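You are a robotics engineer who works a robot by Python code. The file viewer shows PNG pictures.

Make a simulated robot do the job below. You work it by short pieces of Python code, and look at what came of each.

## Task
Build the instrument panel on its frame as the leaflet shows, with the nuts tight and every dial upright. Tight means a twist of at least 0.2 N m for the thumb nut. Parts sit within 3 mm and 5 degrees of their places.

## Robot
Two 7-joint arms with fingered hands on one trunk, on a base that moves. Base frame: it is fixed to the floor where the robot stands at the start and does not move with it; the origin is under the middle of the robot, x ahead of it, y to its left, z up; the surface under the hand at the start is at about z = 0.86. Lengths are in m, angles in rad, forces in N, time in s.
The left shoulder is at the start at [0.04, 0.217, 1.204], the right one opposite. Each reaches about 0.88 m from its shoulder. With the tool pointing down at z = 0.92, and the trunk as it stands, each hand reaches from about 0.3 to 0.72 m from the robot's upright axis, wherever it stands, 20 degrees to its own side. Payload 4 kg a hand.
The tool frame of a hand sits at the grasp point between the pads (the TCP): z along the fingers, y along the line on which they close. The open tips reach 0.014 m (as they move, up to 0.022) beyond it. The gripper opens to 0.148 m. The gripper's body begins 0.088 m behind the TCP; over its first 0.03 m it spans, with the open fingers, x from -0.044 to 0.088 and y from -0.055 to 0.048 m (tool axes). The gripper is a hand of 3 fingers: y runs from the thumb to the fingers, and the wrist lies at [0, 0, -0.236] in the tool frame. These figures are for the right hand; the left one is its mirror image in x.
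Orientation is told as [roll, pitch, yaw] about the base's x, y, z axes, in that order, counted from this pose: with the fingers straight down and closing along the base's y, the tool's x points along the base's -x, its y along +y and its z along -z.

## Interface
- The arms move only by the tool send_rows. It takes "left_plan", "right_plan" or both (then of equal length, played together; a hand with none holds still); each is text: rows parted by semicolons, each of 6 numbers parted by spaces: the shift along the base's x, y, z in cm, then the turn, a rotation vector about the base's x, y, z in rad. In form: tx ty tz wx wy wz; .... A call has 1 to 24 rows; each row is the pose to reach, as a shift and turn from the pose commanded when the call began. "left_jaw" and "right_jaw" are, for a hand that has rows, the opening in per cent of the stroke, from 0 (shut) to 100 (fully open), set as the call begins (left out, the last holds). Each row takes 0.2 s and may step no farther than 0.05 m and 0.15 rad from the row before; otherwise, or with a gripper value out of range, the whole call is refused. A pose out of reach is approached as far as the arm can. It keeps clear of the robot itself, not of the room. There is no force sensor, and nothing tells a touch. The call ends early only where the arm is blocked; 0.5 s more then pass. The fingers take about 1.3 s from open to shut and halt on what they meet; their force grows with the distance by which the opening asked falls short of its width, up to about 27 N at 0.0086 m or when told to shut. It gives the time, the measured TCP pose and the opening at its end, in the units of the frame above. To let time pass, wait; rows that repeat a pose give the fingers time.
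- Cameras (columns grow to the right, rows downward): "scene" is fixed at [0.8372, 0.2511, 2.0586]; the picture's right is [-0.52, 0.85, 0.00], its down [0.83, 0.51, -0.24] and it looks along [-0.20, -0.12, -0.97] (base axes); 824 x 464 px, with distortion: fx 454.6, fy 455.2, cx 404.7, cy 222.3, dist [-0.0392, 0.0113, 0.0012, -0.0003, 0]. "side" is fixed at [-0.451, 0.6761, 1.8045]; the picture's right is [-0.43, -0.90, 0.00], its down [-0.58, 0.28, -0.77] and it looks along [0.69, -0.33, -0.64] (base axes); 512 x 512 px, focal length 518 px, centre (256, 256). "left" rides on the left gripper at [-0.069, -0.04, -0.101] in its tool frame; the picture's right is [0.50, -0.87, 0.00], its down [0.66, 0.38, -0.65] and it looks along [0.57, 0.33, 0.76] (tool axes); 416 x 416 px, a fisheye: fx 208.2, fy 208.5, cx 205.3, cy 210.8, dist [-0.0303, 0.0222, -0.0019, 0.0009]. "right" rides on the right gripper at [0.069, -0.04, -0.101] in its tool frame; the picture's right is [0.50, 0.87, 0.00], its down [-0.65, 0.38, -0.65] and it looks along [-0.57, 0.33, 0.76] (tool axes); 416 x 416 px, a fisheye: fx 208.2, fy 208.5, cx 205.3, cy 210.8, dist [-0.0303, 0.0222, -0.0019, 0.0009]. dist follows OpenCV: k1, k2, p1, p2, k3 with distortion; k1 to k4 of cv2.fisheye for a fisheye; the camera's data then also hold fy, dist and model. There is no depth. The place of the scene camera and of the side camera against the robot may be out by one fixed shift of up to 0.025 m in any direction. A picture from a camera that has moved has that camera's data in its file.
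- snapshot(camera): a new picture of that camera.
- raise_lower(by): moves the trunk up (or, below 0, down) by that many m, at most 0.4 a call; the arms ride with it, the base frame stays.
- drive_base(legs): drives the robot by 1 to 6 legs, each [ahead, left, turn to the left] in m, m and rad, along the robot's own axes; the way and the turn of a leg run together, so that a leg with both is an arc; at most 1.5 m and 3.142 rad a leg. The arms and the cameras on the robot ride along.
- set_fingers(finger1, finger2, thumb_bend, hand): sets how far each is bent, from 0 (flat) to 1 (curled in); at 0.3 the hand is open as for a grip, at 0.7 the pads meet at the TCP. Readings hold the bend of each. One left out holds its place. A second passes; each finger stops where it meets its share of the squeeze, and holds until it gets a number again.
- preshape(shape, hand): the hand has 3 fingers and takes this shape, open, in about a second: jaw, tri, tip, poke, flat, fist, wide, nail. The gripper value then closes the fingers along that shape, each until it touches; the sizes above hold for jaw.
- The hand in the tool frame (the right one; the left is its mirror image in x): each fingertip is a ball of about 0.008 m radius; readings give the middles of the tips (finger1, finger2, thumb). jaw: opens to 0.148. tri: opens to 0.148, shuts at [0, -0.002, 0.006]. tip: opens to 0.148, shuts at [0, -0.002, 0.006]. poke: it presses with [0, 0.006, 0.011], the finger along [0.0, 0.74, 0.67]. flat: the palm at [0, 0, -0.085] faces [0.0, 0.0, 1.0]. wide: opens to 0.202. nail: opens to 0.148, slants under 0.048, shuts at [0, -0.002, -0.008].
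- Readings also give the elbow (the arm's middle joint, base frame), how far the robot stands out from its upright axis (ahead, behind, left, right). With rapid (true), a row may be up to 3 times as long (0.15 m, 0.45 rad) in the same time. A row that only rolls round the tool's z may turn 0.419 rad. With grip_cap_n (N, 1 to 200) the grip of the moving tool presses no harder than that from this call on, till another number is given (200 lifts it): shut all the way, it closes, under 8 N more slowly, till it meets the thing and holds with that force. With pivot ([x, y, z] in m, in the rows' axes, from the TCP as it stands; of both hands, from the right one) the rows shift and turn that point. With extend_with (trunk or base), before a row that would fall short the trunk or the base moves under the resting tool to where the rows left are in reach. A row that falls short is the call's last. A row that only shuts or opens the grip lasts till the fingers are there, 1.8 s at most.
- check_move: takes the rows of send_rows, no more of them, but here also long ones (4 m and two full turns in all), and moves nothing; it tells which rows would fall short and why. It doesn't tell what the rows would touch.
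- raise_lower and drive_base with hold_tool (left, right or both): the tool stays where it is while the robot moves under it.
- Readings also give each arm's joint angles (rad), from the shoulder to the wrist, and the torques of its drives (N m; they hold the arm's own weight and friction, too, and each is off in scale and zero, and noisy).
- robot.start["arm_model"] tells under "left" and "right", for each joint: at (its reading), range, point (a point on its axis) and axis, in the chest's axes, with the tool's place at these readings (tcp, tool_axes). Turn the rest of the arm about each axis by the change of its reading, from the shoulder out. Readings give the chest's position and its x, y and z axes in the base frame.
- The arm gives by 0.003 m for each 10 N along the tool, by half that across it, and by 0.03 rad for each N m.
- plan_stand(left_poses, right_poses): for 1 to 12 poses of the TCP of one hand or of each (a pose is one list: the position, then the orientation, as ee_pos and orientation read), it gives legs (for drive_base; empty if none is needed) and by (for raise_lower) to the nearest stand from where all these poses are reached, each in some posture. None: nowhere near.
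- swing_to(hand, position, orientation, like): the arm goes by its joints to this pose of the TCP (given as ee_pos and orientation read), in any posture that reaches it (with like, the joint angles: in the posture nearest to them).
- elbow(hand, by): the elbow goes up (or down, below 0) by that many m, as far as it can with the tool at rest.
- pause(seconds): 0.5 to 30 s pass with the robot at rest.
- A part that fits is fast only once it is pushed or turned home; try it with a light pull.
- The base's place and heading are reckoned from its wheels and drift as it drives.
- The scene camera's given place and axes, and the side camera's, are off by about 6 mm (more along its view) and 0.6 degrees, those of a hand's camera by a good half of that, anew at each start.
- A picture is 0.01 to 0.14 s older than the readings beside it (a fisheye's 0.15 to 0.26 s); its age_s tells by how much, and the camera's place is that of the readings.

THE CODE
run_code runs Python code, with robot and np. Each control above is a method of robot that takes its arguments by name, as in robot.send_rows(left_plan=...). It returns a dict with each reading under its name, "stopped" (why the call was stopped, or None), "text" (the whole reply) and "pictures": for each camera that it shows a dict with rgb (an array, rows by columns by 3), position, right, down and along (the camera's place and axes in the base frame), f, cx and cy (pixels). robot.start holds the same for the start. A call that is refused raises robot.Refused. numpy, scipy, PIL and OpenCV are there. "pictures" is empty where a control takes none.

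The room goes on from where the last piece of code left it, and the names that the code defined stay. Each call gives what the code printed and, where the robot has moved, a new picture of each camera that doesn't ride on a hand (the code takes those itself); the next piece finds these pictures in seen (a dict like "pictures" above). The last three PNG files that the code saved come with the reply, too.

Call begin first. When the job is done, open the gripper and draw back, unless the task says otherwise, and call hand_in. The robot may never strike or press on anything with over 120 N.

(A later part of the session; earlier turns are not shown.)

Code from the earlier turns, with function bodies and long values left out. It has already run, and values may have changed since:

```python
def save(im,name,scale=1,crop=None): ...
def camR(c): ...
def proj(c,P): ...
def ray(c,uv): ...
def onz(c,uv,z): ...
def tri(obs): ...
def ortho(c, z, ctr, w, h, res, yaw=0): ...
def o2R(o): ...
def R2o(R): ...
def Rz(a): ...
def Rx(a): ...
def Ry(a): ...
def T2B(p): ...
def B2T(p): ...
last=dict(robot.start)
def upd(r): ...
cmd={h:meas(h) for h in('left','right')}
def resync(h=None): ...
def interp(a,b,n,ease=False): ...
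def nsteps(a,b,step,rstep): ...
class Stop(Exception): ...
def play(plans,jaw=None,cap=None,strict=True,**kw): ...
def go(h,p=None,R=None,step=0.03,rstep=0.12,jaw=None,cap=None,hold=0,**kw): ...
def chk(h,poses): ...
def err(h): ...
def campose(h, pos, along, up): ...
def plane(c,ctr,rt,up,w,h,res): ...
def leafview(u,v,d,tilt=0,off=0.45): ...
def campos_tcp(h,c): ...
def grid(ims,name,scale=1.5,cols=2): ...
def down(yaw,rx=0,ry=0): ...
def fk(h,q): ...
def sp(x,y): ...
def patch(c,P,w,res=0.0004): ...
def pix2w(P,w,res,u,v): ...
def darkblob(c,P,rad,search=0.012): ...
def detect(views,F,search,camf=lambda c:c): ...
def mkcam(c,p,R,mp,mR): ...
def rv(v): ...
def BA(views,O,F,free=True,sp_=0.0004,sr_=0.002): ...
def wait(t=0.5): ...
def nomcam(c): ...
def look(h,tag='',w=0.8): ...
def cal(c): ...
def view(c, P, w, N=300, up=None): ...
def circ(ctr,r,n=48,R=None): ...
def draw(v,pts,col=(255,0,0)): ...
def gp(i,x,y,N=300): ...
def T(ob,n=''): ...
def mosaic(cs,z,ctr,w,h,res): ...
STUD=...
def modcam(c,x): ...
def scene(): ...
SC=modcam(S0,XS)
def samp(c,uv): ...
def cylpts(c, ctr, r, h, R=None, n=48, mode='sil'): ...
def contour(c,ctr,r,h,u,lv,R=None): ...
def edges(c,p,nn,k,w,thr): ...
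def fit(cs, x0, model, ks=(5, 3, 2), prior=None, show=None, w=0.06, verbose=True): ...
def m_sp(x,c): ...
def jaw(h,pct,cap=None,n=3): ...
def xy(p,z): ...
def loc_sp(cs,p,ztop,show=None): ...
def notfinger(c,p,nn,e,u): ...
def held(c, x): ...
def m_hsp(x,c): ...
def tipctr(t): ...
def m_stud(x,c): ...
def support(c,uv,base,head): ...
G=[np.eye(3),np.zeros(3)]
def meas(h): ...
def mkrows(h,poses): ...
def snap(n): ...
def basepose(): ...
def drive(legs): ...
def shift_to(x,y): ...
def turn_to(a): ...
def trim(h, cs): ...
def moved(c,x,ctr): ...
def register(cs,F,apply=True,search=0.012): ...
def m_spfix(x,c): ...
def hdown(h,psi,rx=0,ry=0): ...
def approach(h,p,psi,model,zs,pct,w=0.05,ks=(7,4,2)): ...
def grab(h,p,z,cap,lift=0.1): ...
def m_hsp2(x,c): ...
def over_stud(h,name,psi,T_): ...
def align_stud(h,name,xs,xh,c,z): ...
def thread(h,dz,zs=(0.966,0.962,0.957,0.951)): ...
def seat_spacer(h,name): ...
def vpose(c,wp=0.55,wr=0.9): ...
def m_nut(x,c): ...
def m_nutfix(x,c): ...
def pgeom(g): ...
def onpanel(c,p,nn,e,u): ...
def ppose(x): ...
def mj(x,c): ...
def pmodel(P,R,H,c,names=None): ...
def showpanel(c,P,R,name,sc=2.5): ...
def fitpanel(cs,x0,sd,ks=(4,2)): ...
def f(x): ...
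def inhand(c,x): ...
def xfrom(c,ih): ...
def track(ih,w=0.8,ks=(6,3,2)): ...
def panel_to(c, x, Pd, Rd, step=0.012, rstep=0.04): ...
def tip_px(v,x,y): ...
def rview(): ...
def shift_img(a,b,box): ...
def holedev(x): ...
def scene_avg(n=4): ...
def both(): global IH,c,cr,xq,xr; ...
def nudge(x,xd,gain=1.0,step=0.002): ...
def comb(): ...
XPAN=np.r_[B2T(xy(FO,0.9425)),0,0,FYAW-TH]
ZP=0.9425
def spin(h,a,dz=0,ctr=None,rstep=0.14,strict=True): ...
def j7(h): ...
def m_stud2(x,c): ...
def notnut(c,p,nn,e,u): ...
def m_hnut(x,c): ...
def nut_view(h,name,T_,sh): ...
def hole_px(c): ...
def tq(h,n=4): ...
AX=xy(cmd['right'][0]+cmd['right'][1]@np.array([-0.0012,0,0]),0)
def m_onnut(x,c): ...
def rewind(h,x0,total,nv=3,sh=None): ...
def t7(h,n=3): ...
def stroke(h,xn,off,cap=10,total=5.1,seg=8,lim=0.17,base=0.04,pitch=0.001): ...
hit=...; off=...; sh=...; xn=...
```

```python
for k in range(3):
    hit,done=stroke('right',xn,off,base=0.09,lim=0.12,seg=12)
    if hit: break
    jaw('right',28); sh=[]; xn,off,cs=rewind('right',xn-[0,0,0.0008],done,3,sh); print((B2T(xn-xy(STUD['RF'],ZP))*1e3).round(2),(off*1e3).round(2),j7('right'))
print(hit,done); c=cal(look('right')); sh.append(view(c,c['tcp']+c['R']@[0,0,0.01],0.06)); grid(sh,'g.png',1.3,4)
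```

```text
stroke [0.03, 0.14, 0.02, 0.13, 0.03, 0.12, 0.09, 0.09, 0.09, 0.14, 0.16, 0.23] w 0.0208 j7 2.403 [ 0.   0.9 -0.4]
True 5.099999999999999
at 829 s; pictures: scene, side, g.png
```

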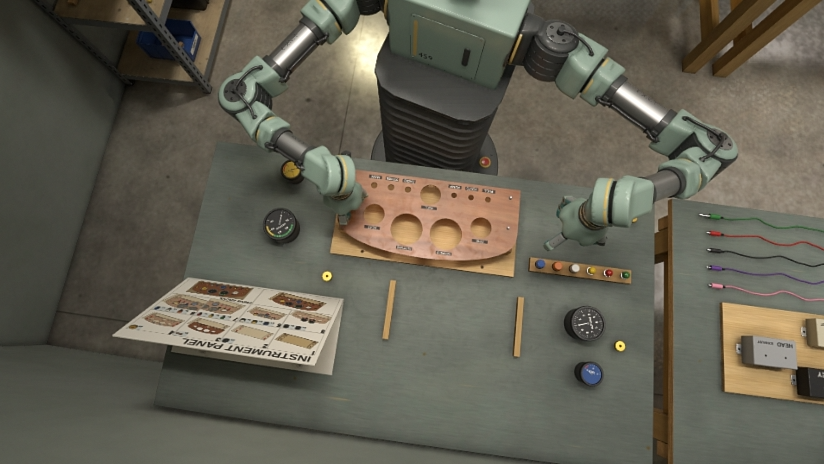

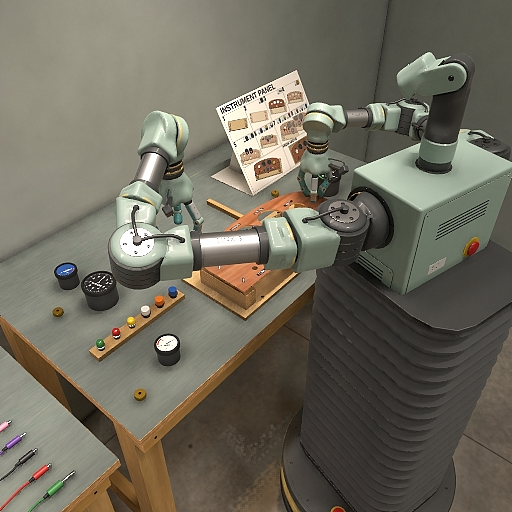

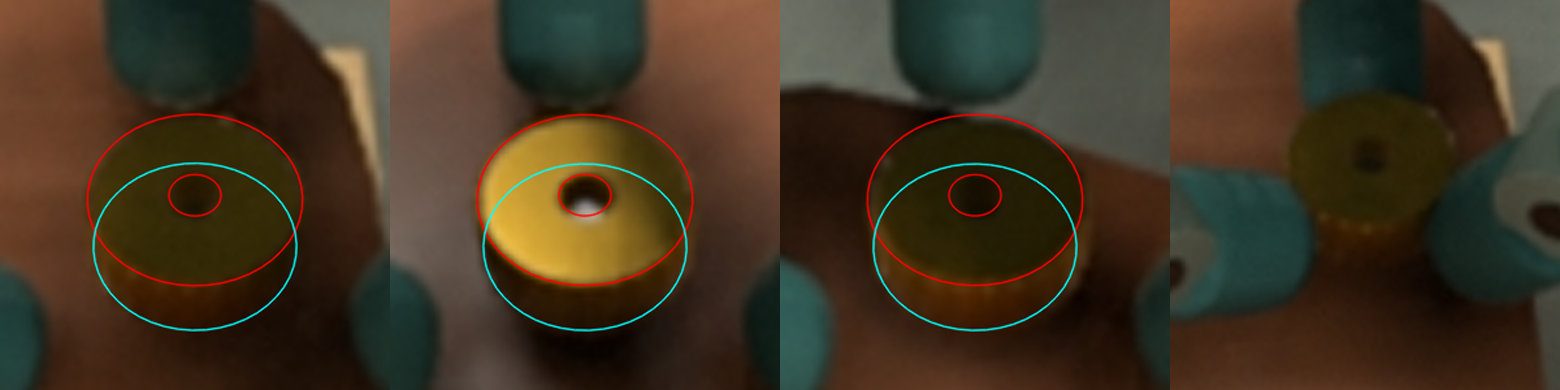

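```python
jaw('right',28); sh=[]; xn,off,cs=rewind('right',xn-[0,0,0.0008],4.0,3,sh); print((B2T(xn-xy(STUD['RF'],ZP))*1e3).round(2),(off*1e3).round(2),j7('right'))
def t7s(h,n): 
    a=np.array([wait(0.5)[h+'_joint torques'][6] for i in range(n)]); return a
spin('right',-0.3,rstep=0.1); b=t7s('right',10); print(b,b.mean())
B7=b.mean()
go('right',xn-off+[0,0,0.0008],step=0.002); jaw('right',0,cap=22,n=3); wait(0.5); print(last['right_width'],tipctr(last['right_fingertips']),t7s('right',4).mean())
for i in range(8):
    spin('right',-0.12,rstep=0.06); a=t7s('right',5); print(i,(a.mean()-B7).round(3),a,err('right')[1],last['right_fingertips'])
    if a.mean()-B7>0.27: break
c=cal(look('right')); grid([view(c,c['tcp']+c['R']@[0,0,0.01],0.07)],'g.png',2,1)
```

```text
[ 0.77  0.3  15.74] [ 0.07 -0.02 -0.53] -1.319
[ 0.04  0.04  0.07 -0.02  0.11  0.03  0.05  0.08  0.06  0.06] 0.052000000000000005
0.0209 (array([ 0.00147878, -0.00056727]), np.float64(0.017196432925148625), np.float64(0.0061)) 0.05499999999999999
0 0.128 [0.14 0.15 0.14 0.2  0.27] [0.01 0.44 0.36] [[0.0163, 0.0093, 0.0054], [-0.014, 0.0098, 0.0055], [0.0, -0.0177, 0.0063]]
1 0.18 [0.27 0.23 0.18 0.23 0.25] [0.16 0.28 0.13] [[0.0146, 0.0084, 0.0047], [-0.0154, 0.0081, 0.0063], [0.0, -0.0177, 0.0063]]
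2 0.188 [0.22 0.18 0.27 0.3  0.23] [0.06 0.36 0.3 ] [[0.0146, 0.0084, 0.0047], [-0.0143, 0.0079, 0.0055], [0.0, -0.0177, 0.0063]]
3 0.188 [0.27 0.2  0.26 0.22 0.25] [0.21 0.47 0.25] [[0.016, 0.0081, 0.0058], [-0.0143, 0.0079, 0.0055], [0.0, -0.0177, 0.0063]]
4 0.218 [0.33 0.29 0.27 0.28 0.18] [-0.04  0.23  0.12] [[0.015, 0.0084, 0.0049], [-0.0143, 0.0079, 0.0055], [0.0, -0.0177, 0.0063]]
5 0.228 [0.29 0.3  0.21 0.3  0.3 ] [0.04 0.46 0.41] [[0.0162, 0.0089, 0.0044], [-0.0143, 0.0079, 0.0055], [0.0, -0.0177, 0.0063]]
6 0.264 [0.28 0.37 0.33 0.31 0.29] [0.25 0.22 0.29] [[0.0147, 0.0082, 0.0046], [-0.0143, 0.0079, 0.0055], [0.0, -0.0177, 0.0063]]
7 0.306 [0.31 0.36 0.38 0.39 0.35] [-0.06  0.28  0.35] [[0.0147, 0.0082, 0.0046], [-0.0143, 0.0079, 0.0055], [0.0, -0.0177, 0.0063]]
at 875 s; pictures: scene, side, g.png
```

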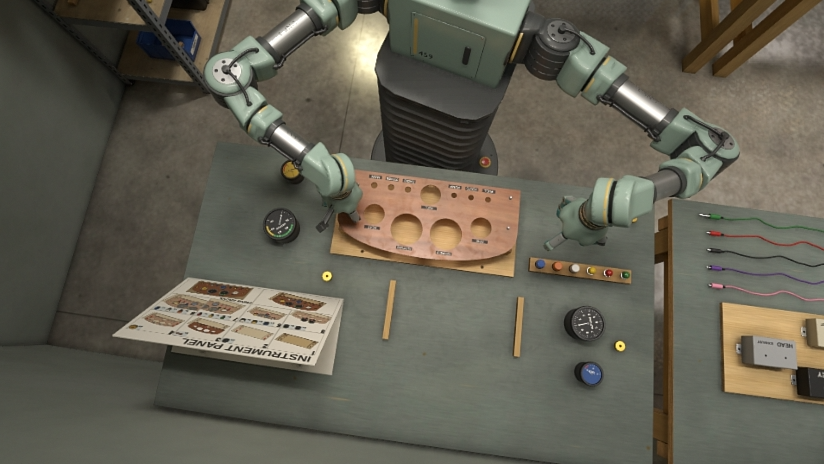

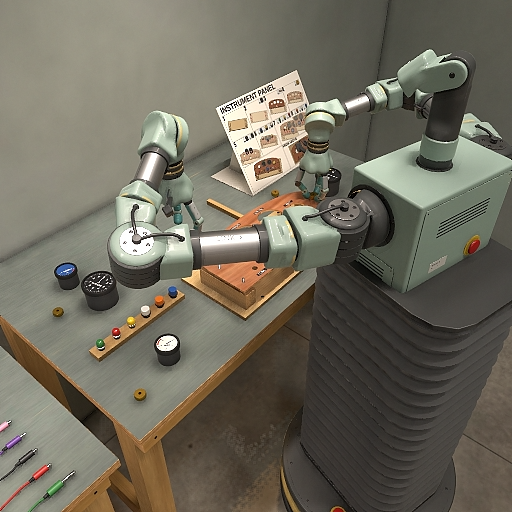

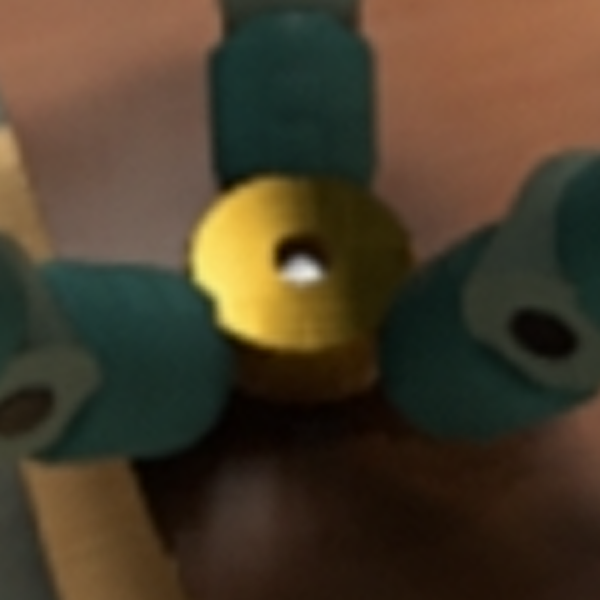

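```python
spin('right',-0.22,rstep=0.06); a=t7s('right',8); print((a.mean()-B7).round(3),a)
jaw('right',28); sh=[]; xn,off,cs=rewind('right',xn,-2.0,3,sh); print((B2T(xn-xy(STUD['RF'],ZP))*1e3).round(2),(off*1e3).round(2),j7('right'))
go('right',xy(cmd['right'][0],1.03)); grid(sh,'g.png',1.2,3)
print(chk('right',[(T2B([0.738,-0.343,1.0]),hdown('right',0.5)),(T2B([0.738,-0.343,0.876]),hdown('right',0.5))]))
print(B2T(onz(SC,(343,298),0.861)),B2T(onz(SC,(186,278),0.861)),[B2T(onz(SC,p,0.875)).round(3) for p in[(393,280),(386,339),(521,297),(517,356)]])
```

```text
0.337 [0.38 0.35 0.39 0.42 0.37 0.43 0.37 0.4 ]
[ 0.52  0.39 15.48] [-0.26  0.15 -0.57] 1.944
every row is in reach
right fingertips at the last pose, as now bent (base frame): [[0.783, -0.016, 0.87], [0.812, 0.023, 0.87], [0.832, -0.023, 0.869]]
[ 0.78888657 -0.2910103   0.861     ] [ 0.79218736 -0.71567202  0.861     ] [array([ 0.726, -0.166,  0.875]), array([ 0.877, -0.164,  0.875]), array([0.727, 0.171, 0.875]), array([0.877, 0.172, 0.875])]
at 888 s; pictures: scene, side, g.png
```

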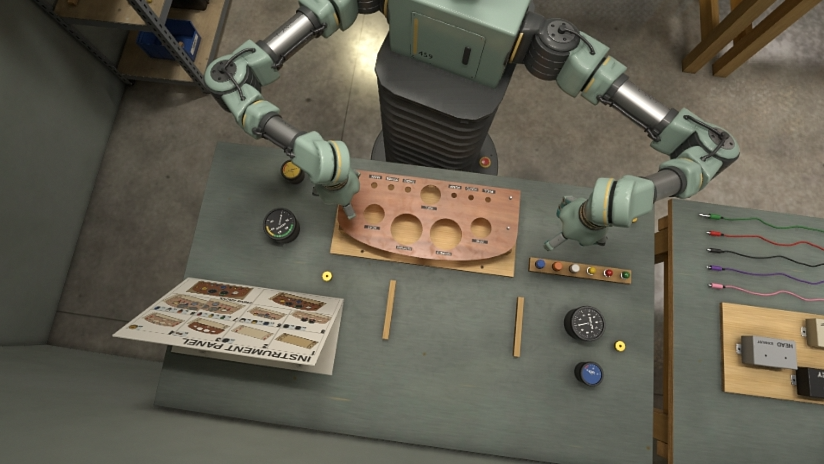

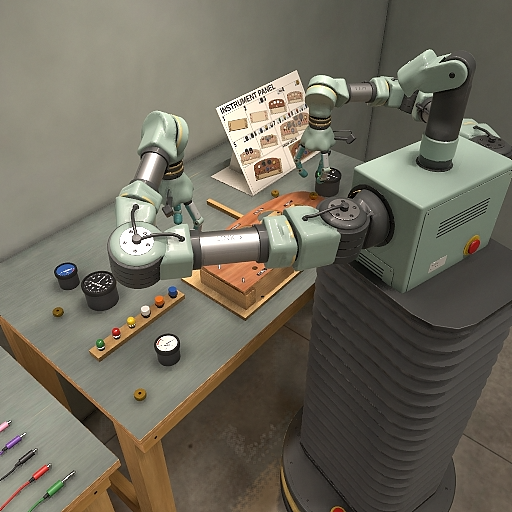

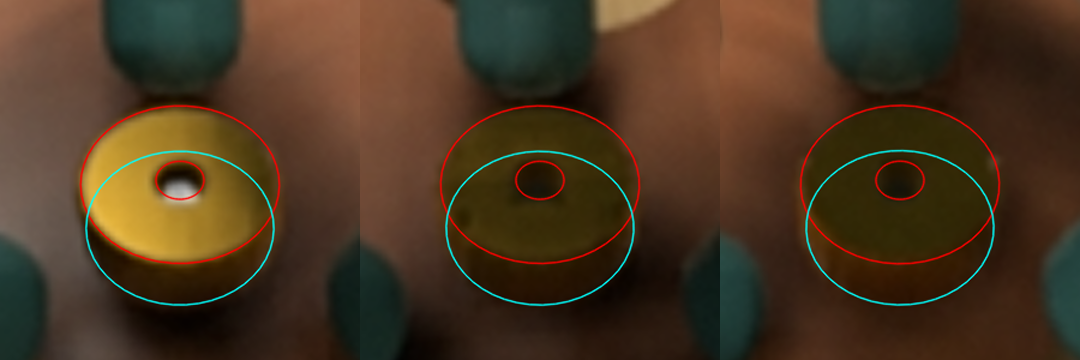

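```python
NUTZ={'RF':xn.copy()}
go('right',T2B([0.72,-0.343,1.02]),hdown('right',0.52),jaw=31)
p,sh,c=approach('right',T2B([0.738,-0.342,0]),0.52,m_nutfix,(0.98,0.92,0.881),31,ks=(6,3,2))
grid(sh,'g.png',1.2,3); save(c,'r.png',1.5)
```

```text
fit n 96 med 0.15 inl 0.85
0.98 [ 0.739  -0.3402] [-1.   1.1 -1.1]
fit n 96 med 0.22 inl 0.83
0.92 [ 0.7397 -0.3397] [ 0.4  0.8 -1.8]
fit n 96 med 0.33 inl 0.73
0.881 [ 0.7388 -0.3401] [ 0.1 -0.1 -0.9]
at 899 s; pictures: scene, side, g.png, r.png
```

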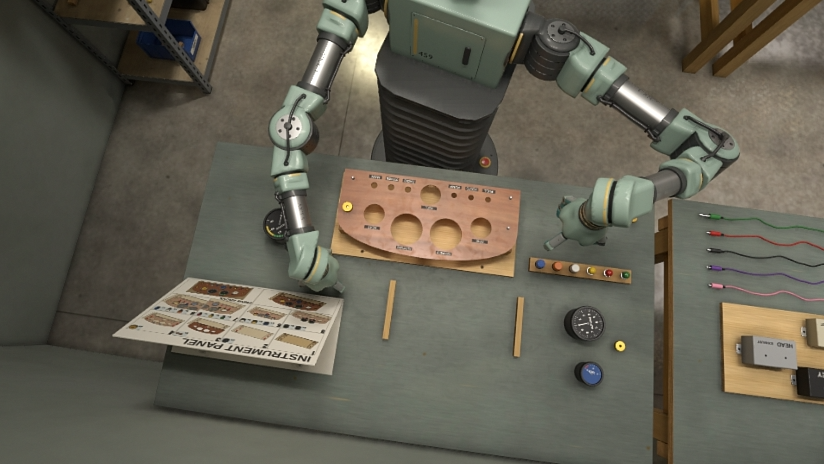

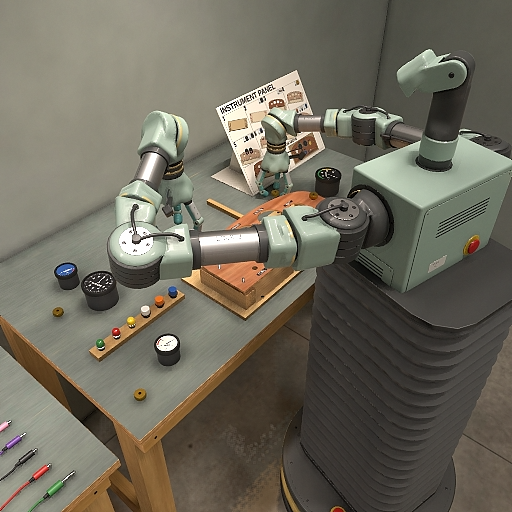

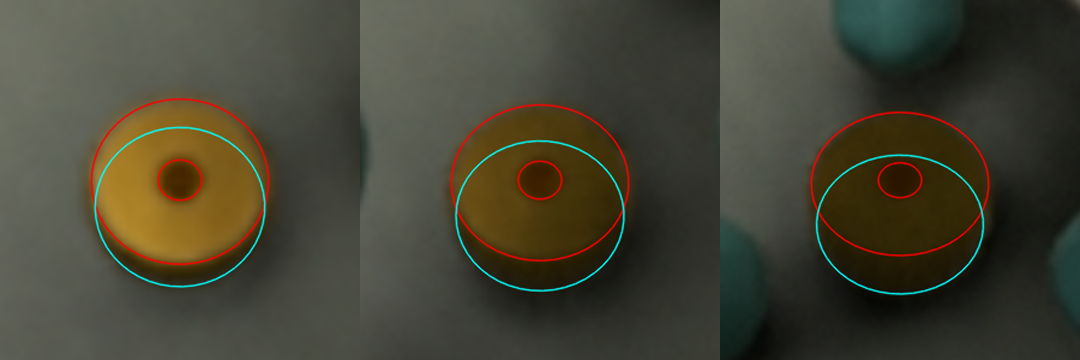

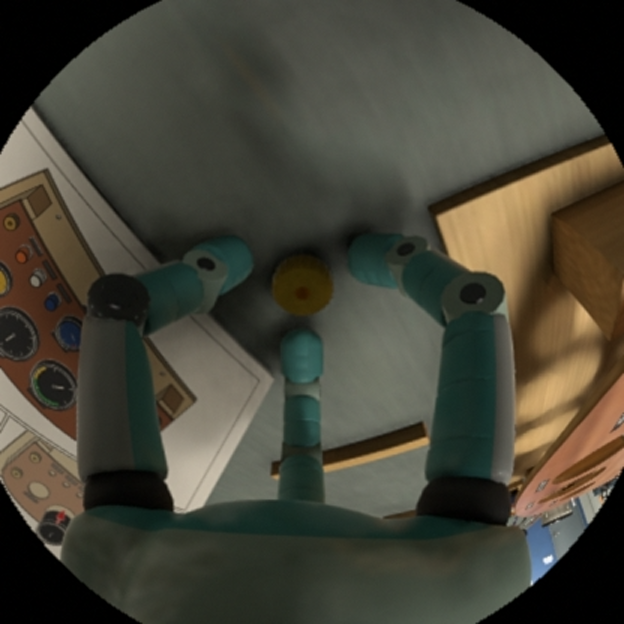

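```python
def nut_over(h,name,T_):
    go(h,xy(STUD[name],1.03))
    for i in range(2):
        a=j7(h)+2.5 if h=='right' else 2.5-j7(h)
        if abs(a)>0.1: spin(h,a,rstep=0.35)
    print(last[h+'_joint angles'])
    tc=np.mean([tipctr(t)[0] for t in T_],0)
    go(h,xy(STUD[name]-cmd[h][1]@xy(tc,0),0.997),step=0.012); sh=[]
    for i in range(3):
        c,xs,hp,xh,tc=nut_view(h,name,T_,sh)
        d=xy(xs,0)-xy(c['tcp']+c['R']@xy(xh,0),0); print('d',B2T(d)*1e3)
        go(h,cmd[h][0]+d*(0.9 if i==0 else 0.6))
        if np.linalg.norm(d)<0.0005: break
    grid(sh,'g.png',1.2,4); return xh,xs
T_=grab('right',p,0.8775,10,0.15)
xh,xs=nut_over('right','RN',T_)
```

```text
grip 0.0217 [ 1.1  1.  -0.8]
lifted 0.0217 (array([0.00114098, 0.00261304]), np.float64(0.01782457325898236), np.float64(0.0047666666666666664)) (array([0.00124317, 0.00237804]), np.float64(0.017593747767466954), np.float64(0.004866666666666666))
[1.957, 0.569, -1.892, 2.168, -1.824, 1.56, -2.494]
fit n 122 med 0.22 inl 0.88
fit n 36 med 0.2 inl 1.0
fit n 109 med 0.29 inl 0.86
hole [-0.98  1.65] stud [-0.42  1.07] tips [1.07 2.64] held [-0.59  3.36  1.65  6.86 48.49]
d [-2.12787769  2.84736088  0.        ]
fit n 121 med 0.22 inl 0.88
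fit n 36 med 0.26 inl 0.86
fit n 108 med 0.38 inl 0.79
hole [-0.49  1.89] stud [0.3  1.39] tips [1.01 2.72] held [6.400e-01 2.770e+00 2.000e-02 5.206e+01 4.565e+01]
d [ 1.65326448 -0.40798036  0.        ]
fit n 120 med 0.21 inl 0.9
fit n 36 med 0.17 inl 0.92
fit n 109 med 0.32 inl 0.86
hole [-0.64  1.17] stud [-0.13  0.87] tips [0.97 2.76] held [ 0.47  2.81  0.28 18.92 60.41]
d [ 0.86616238 -0.53826735  0.        ]
at 918 s; pictures: scene, side, g.png
```

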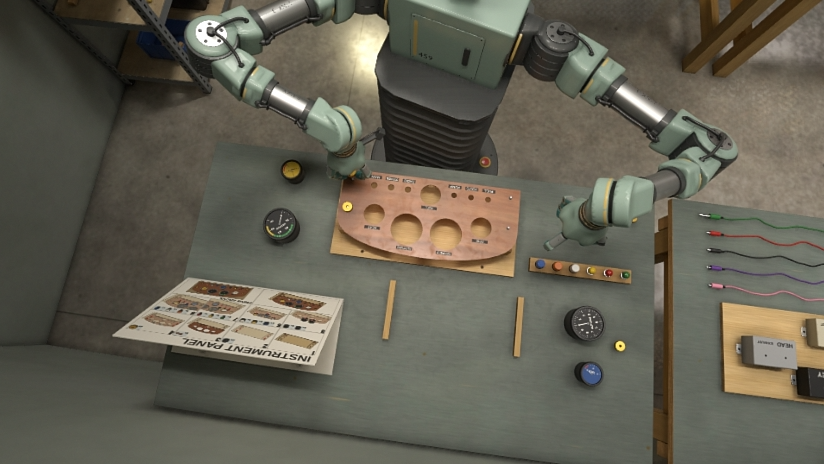

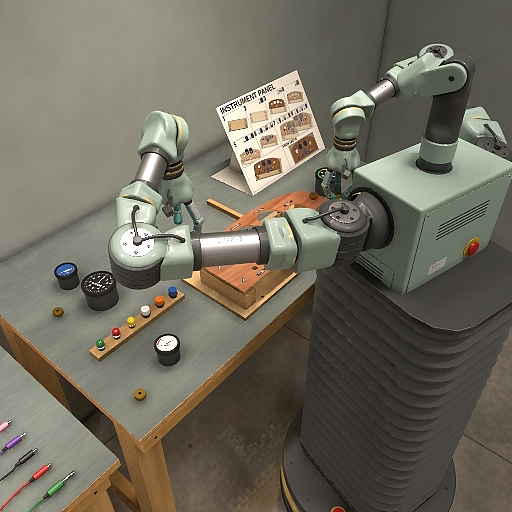

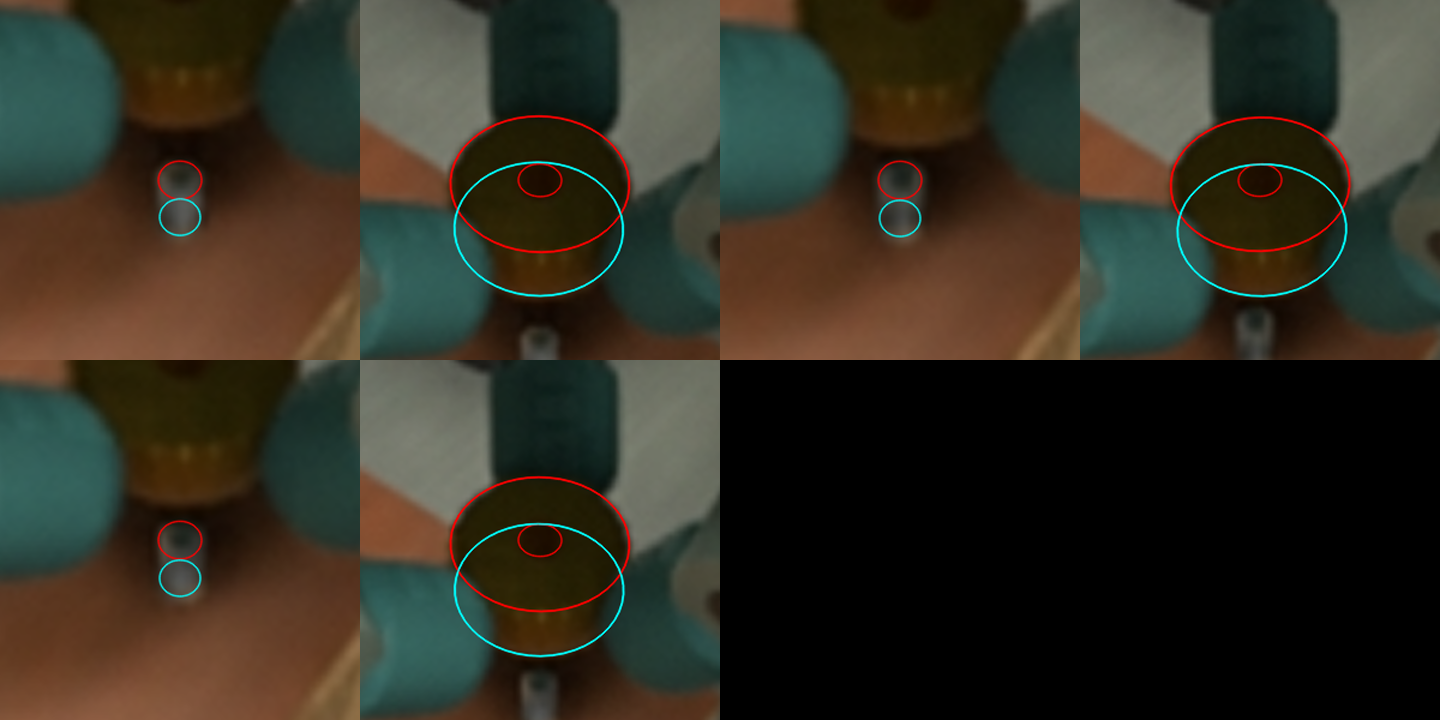

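```python
def nut_down(h,name,xh,zs=(0.974,0.968,0.965,0.962,0.9598)):
    p0=cmd[h][0].copy(); sh=[]; ref=None
    for z in zs:
        go(h,xy(p0,z),step=0.004 if z>0.972 else 0.001); c=cal(look(h,w=0.5))
        x=fit([c],xh[:2],lambda x,c:m_hnut(np.r_[xh[:2]+x[0]*np.array([0.5,0.866*(1 if h=='right' else -1)]),x[1],xh[3:]],c),ks=(5,2),verbose=False) if False else fit([c],[0,xh[2]],lambda x,c:m_hnut(np.r_[xh[:2]+x[0]*np.array([0.5,0.866*(1 if h=='right' else -1)]),x[1],xh[3:]],c),ks=(5,2),verbose=False)
        t=tq(h,3); print(z,'tcp',c['tcp'][2].round(4),'in hand',(x*1e3).round(2),t.tolist()); sh.append(view(c,c['tcp']+c['R']@[0,0,0.01],0.06))
        if ref is None: ref=x[1]
        if x[1]-ref<-0.0016: print('RESIST'); break
    grid(sh,'g.png',1.1,5)
nut_down('right','RN',xh)
```

```text
0.974 tcp 0.9733 in hand [0.02 0.27] [15.16, -2.07, 5.58, -1.07, 0.12, 0.14, 0.05]
0.968 tcp 0.9682 in hand [-0.08 -0.27] [15.44, -2.64, 5.21, -1.1, 0.1, 0.13, 0.03]
0.965 tcp 0.9642 in hand [-0.51 -0.09] [15.27, -2.52, 5.18, -1.14, 0.08, 0.14, 0.02]
0.962 tcp 0.9616 in hand [-0.18 -1.05] [14.26, -3.06, 5.38, -0.39, 0.37, -0.15, 0.05]
0.9598 tcp 0.9602 in hand [-0.48 -1.3 ] [13.57, -3.25, 4.52, -0.75, 0.14, -0.35, 0.03]
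at 934 s; pictures: scene, side, g.png
```

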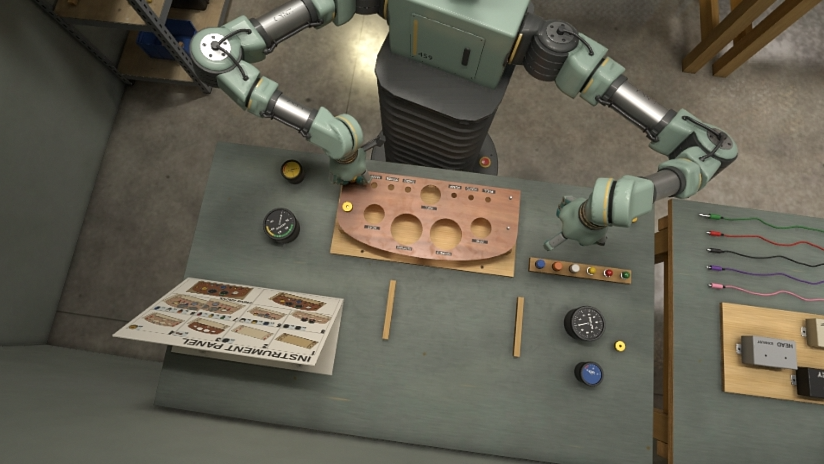

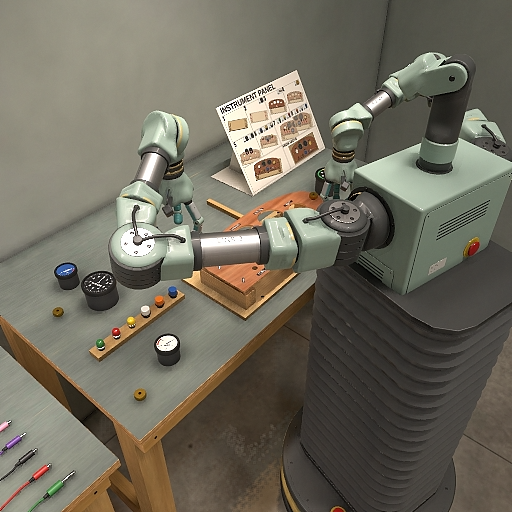

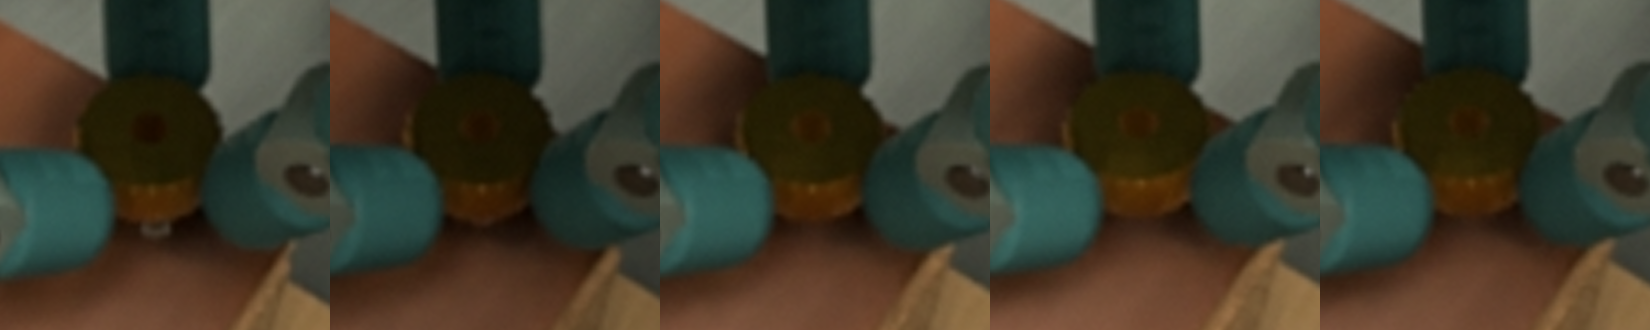

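```python
def wind(h): return (j7(h)+2.6) if h=='right' else (2.6-j7(h))
def first_stroke(h,name,xh):
    AX=xy(cmd[h][0]+cmd[h][1]@xy(xh,0),0)
    for i in range(4):
        r=spin(h,-1.25,-0.0002,AX); print(j7(h),r[h+'_joint torques'],err(h)[0])
    jaw(h,28); go(h,xy(AX,0.961)); sh=[]
    xn,off,cs=rewind(h,xy(AX,0.961),5.1,4,sh); print((B2T(xn-xy(STUD[name],ZP))*1e3).round(2),(off*1e3).round(2),j7(h)); return xn,off,sh
def run_down(h,name,xn,off,base,n=6):
    for k in range(n):
        near=xn[2]-ZP<0.0172
        hit,done=stroke(h,xn,off,base=base,lim=0.12 if near else 0.17,seg=12 if near else 5)
        jaw(h,28); sh=[]; xn,off,cs=rewind(h,xn-[0,0,0.0008*done/5],done if not hit else max(done-1.0,0.6),3,sh); print((B2T(xn-xy(STUD[name],ZP))*1e3).round(2),(off*1e3).round(2),j7(h))
        if hit: break
    return xn,off,sh,hit
xn,off,sh=first_stroke('right','RN',xh)
xn,off,s2,hit=run_down('right','RN',xn,off,0.09,5); print(hit)
grid(sh+s2,'g.png',1.1,4)
```

```text
-1.213 [13.81, -1.99, 4.85, -0.23, 0.1, 0.01, 0.09] [ 0.3 -0.2  1.7]
-0.059 [12.53, -0.77, 4.36, -0.22, 0.36, 0.35, 0.09] [ 0.1 -0.1  0.3]
1.058 [12.98, -0.82, 4.07, 0.53, 0.28, 0.26, 0.15] [1.8 0.5 2. ]
2.162 [14.06, -1.74, 4.61, 0.78, 0.39, -0.08, 0.07] [ 0.  -0.4  1.6]
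[ 0.34  0.28 19.33] [ 0.01 -0.29 -0.42] -2.477
stroke [0.02, 0.09, 0.07, 0.07, 0.09] w 0.0206 j7 2.199 [ 0.1 -0.4 -0. ]
[ 0.23  0.73 18.22] [-0.21 -0.28 -0.68] -2.48
stroke [0.05, 0.14, 0.05, 0.03, 0.13] w 0.024 j7 2.199 [ 0.2 -1.  -0.4]
[-0.52  0.3  17.72] [-0.34 -0.23 -0.61] -2.47
stroke [0.03, 0.09, 0.1, 0.07, 0.11] w 0.0206 j7 2.21 [-0.6 -0.2 -1.4]
[1.000e-02 4.800e-01 1.685e+01] [-0.06 -0.08 -0.8 ] -2.47
stroke [0.09, 0.11, 0.01, 0.08, 0.0, 0.09, 0.13, 0.09, 0.1, 0.14, 0.13, 0.14] w 0.0194 j7 2.215 [ 0.1 -0.5 -2.4]
[ 0.26  0.49 16.09] [ 0.26 -0.04 -0.82] -2.463
stroke [0.18, 0.2, 0.17, 0.18, 0.15, 0.2, 0.19, 0.05, 0.15, 0.21, 0.15, 0.15] w 0.0234 j7 2.22 [-1.  -0.9 -2.5]
[ 0.35  0.47 16.31] [-0.07 -0.13 -0.89] -2.459
False
at 1064 s; pictures: scene, side, g.png
```

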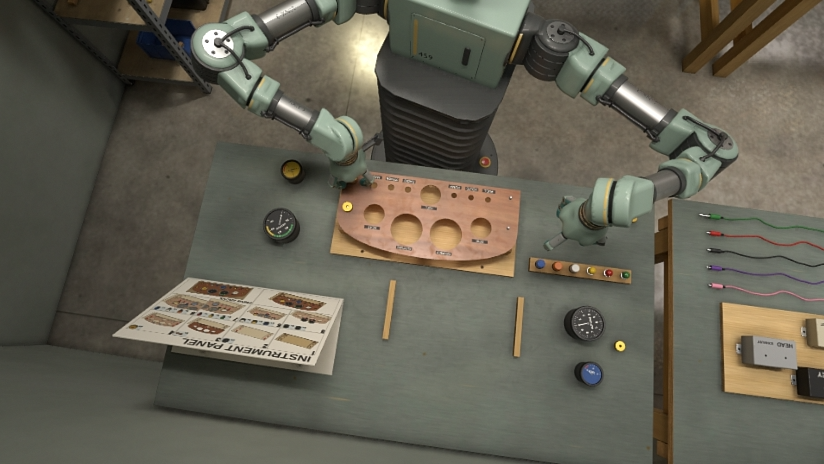

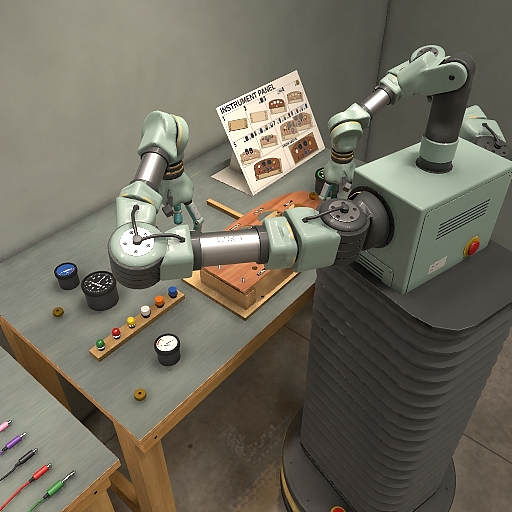

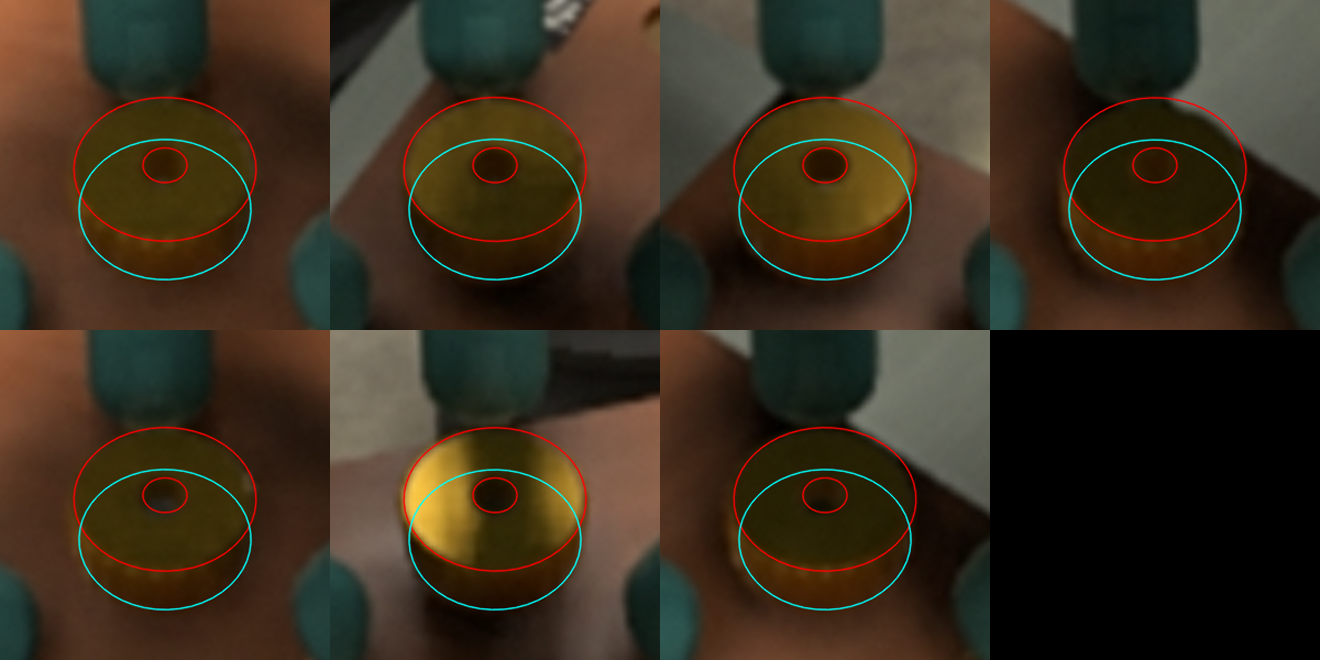

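```python
def tighten(h,name,xn,off,goal=0.325):
    sg=1 if h=='right' else -1
    spin(h,-0.3,rstep=0.1); b=t7s(h,12).mean(); print('base',round(b,3))
    go(h,xn-off+[0,0,0.0008],step=0.002); jaw(h,0,cap=25,n=3); wait(0.5); print(last[h+'_width'],tipctr(last[h+'_fingertips']))
    L=[]; tot=0
    for i in range(16):
        st=0.25 if (not L or L[-1]<0.22) else 0.14
        spin(h,-st,rstep=0.07); tot+=st; v=sg*(t7s(h,5).mean()-b)
        if v>goal-0.02: v=(v+sg*(t7s(h,5).mean()-b))/2
        L.append(round(v,3))
        if v>goal: break
    print('net twist',L,'turned',round(tot,2))
    jaw(h,28); sh=[]; xn,off,cs=rewind(h,xn,-1.6 if sg*j7(h)<0.5 else 1.6,3,sh); print((B2T(xn-xy(STUD[name],ZP))*1e3).round(2),j7(h))
    NUTZ[name]=xn.copy(); return sh,L
sh,L=tighten('right','RN',xn,off); grid(sh,'g.png',1.2,3)
```

```text
base 0.024
0.0223 (array([ 0.00065901, -0.00109845]), np.float64(0.017522622780533157), np.float64(0.004633333333333333))
net twist [np.float64(0.108), np.float64(0.236), np.float64(0.238), np.float64(0.278), np.float64(0.284), np.float64(0.339)] turned 1.06
[-0.33  0.66 15.97] 0.328
at 1104 s; pictures: scene, side, g.png
```

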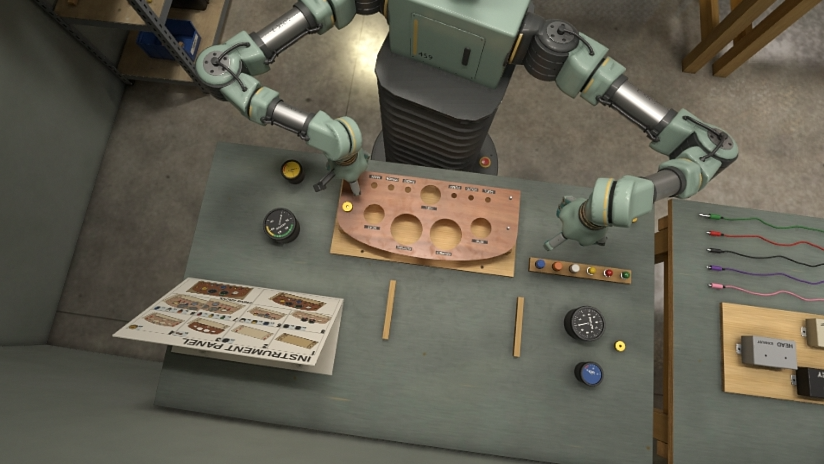

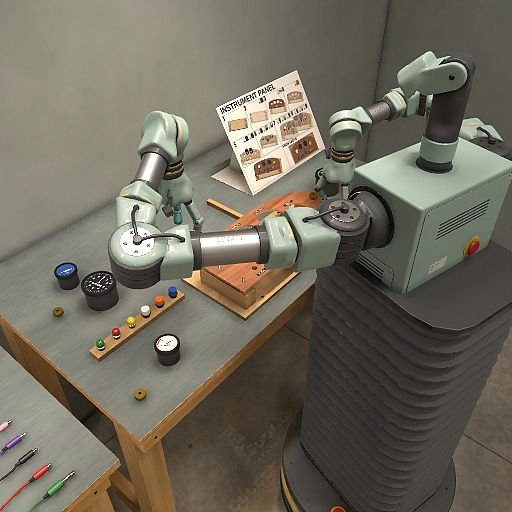

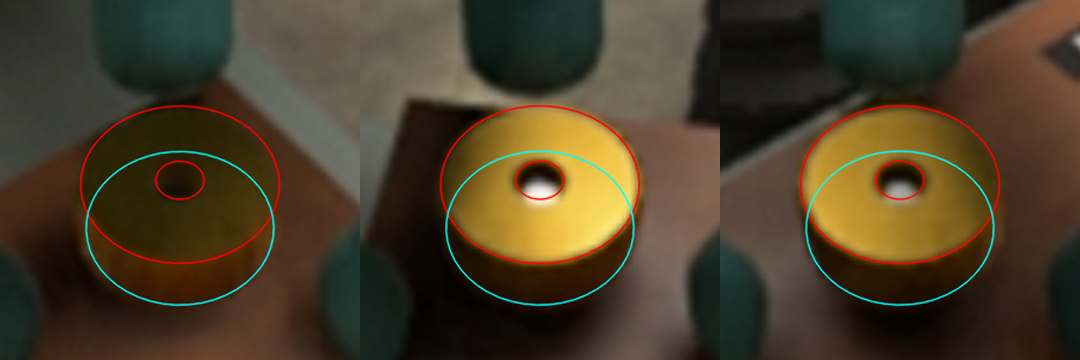

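```python
XPAN=XPAN+[-0.0004,0.0005,0,0,0,0]
def regpanel(cs,apply=True,ks=(12,6,3,2),H=None):
    X=[]
    for c in cs:
        x=fitpanel([cal(c)],XPAN if not X else X[-1],[.03,.03,.002,.004,.004,.05],ks=ks); X.append(x); print(((x-XPAN)*1e3).round(1))
    x=np.mean(X,0); P,R=ppose(np.r_[x[:3],0,0,x[5]]); P0,R0p=ppose(XPAN)
    Rr=R0p@R.T; t=xy(P0-Rr@P,0)
    if apply:
        for h in cmd: cmd[h]=(Rr@cmd[h][0]+t,Rr@cmd[h][1])
        G[0],G[1]=G[0]@Rr.T,G[1]-G[0]@Rr.T@t
    return x
go('right',xy(cmd['right'][0],1.04)); 
spin('right',j7('right')-1.6,rstep=0.35)
go('right',T2B([0.48,-0.40,1.12])); go('left',T2B([0.58,0.15,1.12]),hdown('left',-0.5))
turn_to(-35); shift_to(0.128,0.24)
print(B2T(cmd['left'][0]),B2T(cmd['right'][0]))
cs=[]
for x,y,z,yw in[(0.58,0.06,1.07,-0.9),(0.56,0.02,1.06,-1.3),(0.60,0.05,1.05,-0.4)]:
    go('left',T2B([x,y,z]),down(np.pi+yw),jaw=100); cs.append(look('left')); print(last['left_joint angles'])
trim('left',cs); x=regpanel(cs,False); showpanel(cal(cs[1]),*ppose(x),'l.png',2)
```

```text
base [ 0.143 -0.082] -35.1
base [0.124 0.237] -35.0
[0.6220425  0.31037365 1.12      ] [ 0.3379919  -0.17535148  1.1166    ]
[1.593, 0.499, -1.318, 1.805, -2.325, 2.292, 1.765]
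[1.614, 0.398, -1.382, 1.738, -2.271, 2.194, 1.466]
[1.545, 0.489, -1.299, 1.73, -2.398, 2.304, 2.182]
trim left [ 1.3 -0.8  0.2] [-4.5  3.3  2.6]
fit n 291 med 0.13 inl 0.92
[ 0.8  1.3 -0.9  0.3  0.7  1.1]
fit n 252 med 0.15 inl 0.91
[ 0.   0.4 -1.8  2.1  0.4  1.1]
fit n 173 med 0.11 inl 0.93
[ 0.   0.6 -1.1  1.2  0.2 -0.8]
at 1124 s; pictures: scene, side, l.png
```

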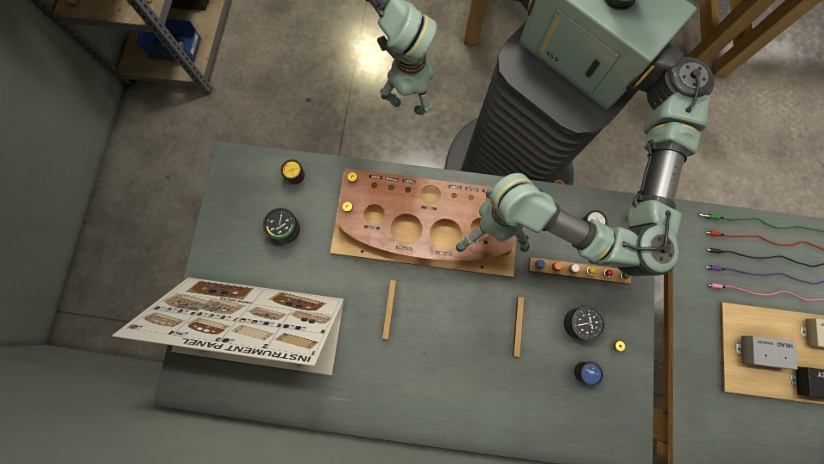

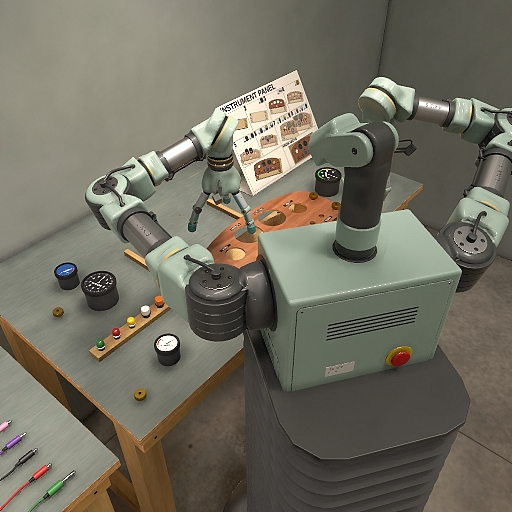

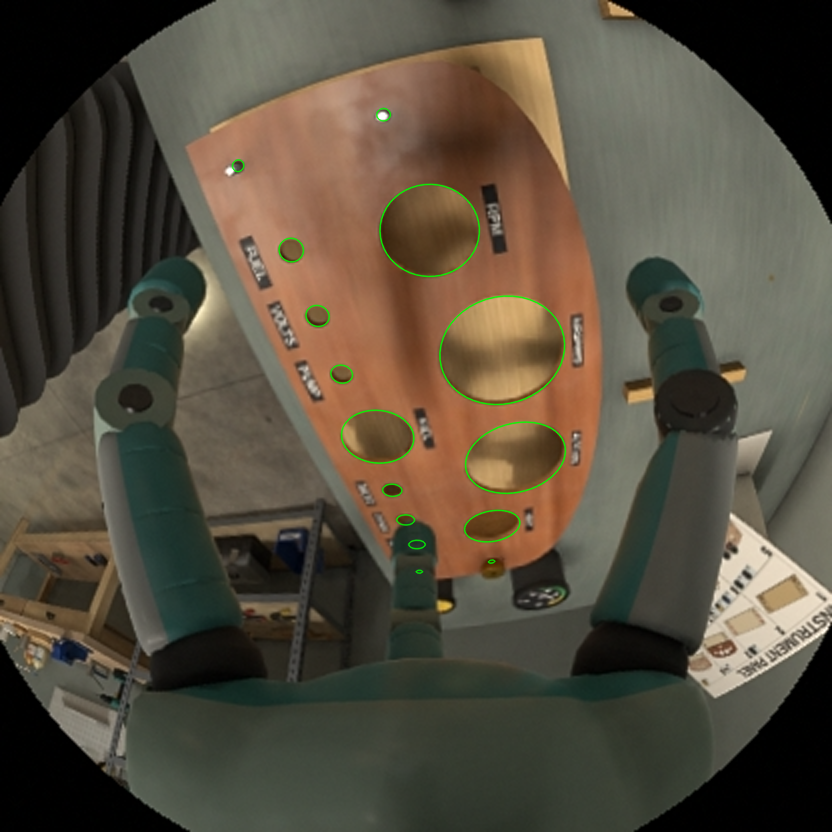

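```python
x=regpanel(cs,True,ks=(5,2)); ZP=0.9416
go('left',T2B([0.81,0.43,1.03]),hdown('left',-0.87),jaw=31)
p,sh,c=approach('left',T2B([0.819,0.434,0]),-0.87,m_nutfix,(0.98,0.92,0.881),31,ks=(6,3,2))
grid(sh,'g.png',1.2,3); save(c,'l.png',1.5)
```

```text
fit n 292 med 0.13 inl 0.91
[ 0.8  1.2 -0.9  0.2  0.7  1.1]
fit n 252 med 0.14 inl 0.91
[ 0.   0.4 -1.8  2.   0.4  1.2]
fit n 173 med 0.11 inl 0.92
[ 0.1  0.6 -1.1  1.2  0.2 -0.8]
fit n 96 med 0.19 inl 0.8
0.98 [0.8192 0.4308] [ 0.4 -1.   1.1]
fit n 96 med 0.24 inl 0.88
0.92 [0.8186 0.4311] [-0.2 -0.1  1.3]
fit n 96 med 0.31 inl 0.89
0.881 [0.8186 0.4303] [-1.1 -0.7  1.4]
at 1136 s; pictures: scene, side, g.png, l.png
```

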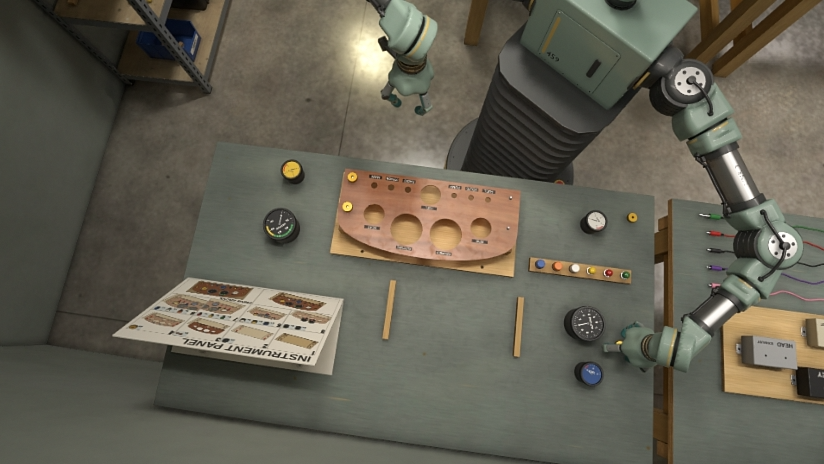

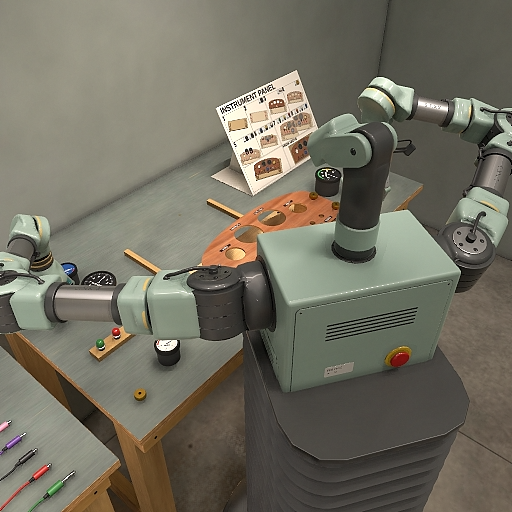

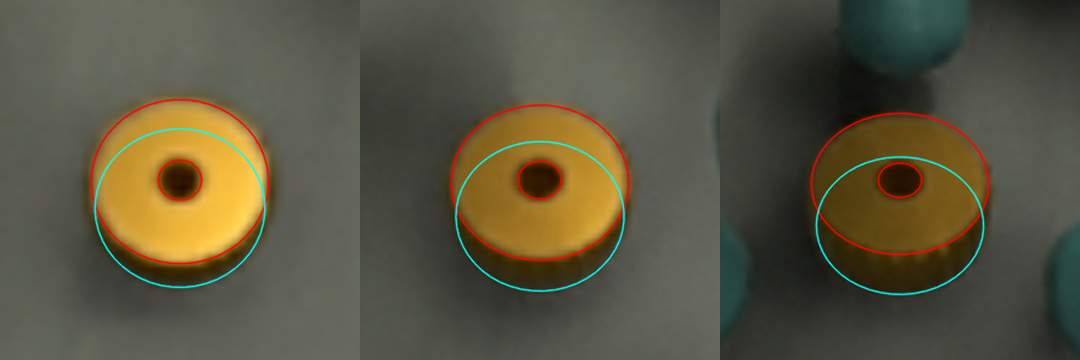

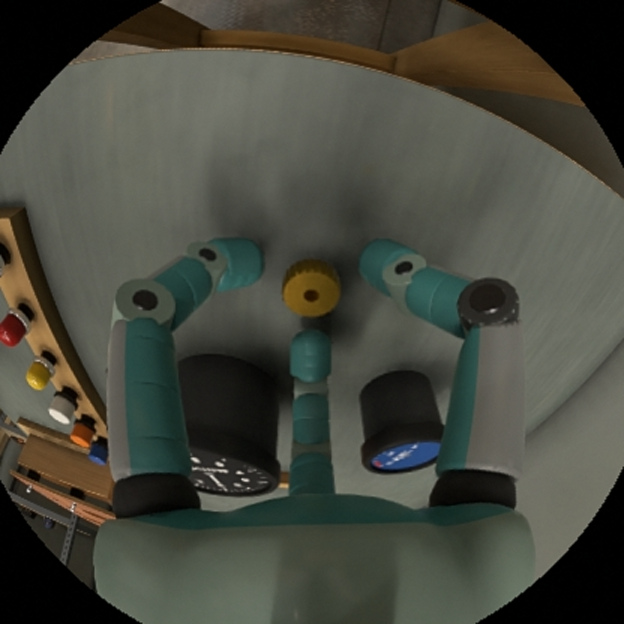

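```python
cmd['left']=(cmd['left'][0]+[-0.0002,-0.0004,0.001],cmd['left'][1])
T_=grab('left',p,0.8763,10,0.16)
xh,xs=nut_over('left','LF',T_)
```

```text
grip 0.0238 [-1.   0.1 -0.9]
lifted 0.0238 (array([-0.00075093, -0.00102371]), np.float64(0.017782006861774426), np.float64(0.005)) (array([-0.00100852, -0.00116171]), np.float64(0.017652516679011347), np.float64(0.0053))
[1.408, 0.606, -1.225, 2.018, -2.473, 2.36, 2.416]
fit n 248 med 0.14 inl 0.83
fit n 36 med 0.23 inl 0.78
fit n 110 med 0.3 inl 0.88
hole [-0.23  0.27] stud [-0.27  1.05] tips [-0.89 -0.93] held [  0.82  -0.98   0.37  10.94 -44.02]
d [-2.11110423  1.50826329  0.        ]
fit n 243 med 0.12 inl 0.84
fit n 36 med 0.12 inl 0.97
fit n 113 med 0.25 inl 0.81
hole [-0.47  0.42] stud [-0.85  1.07] tips [-0.89 -0.85] held [  0.76  -0.88   0.1   18.49 -64.35]
d [-0.28549238 -0.12952723  0.        ]
at 1151 s; pictures: scene, side, g.png
```

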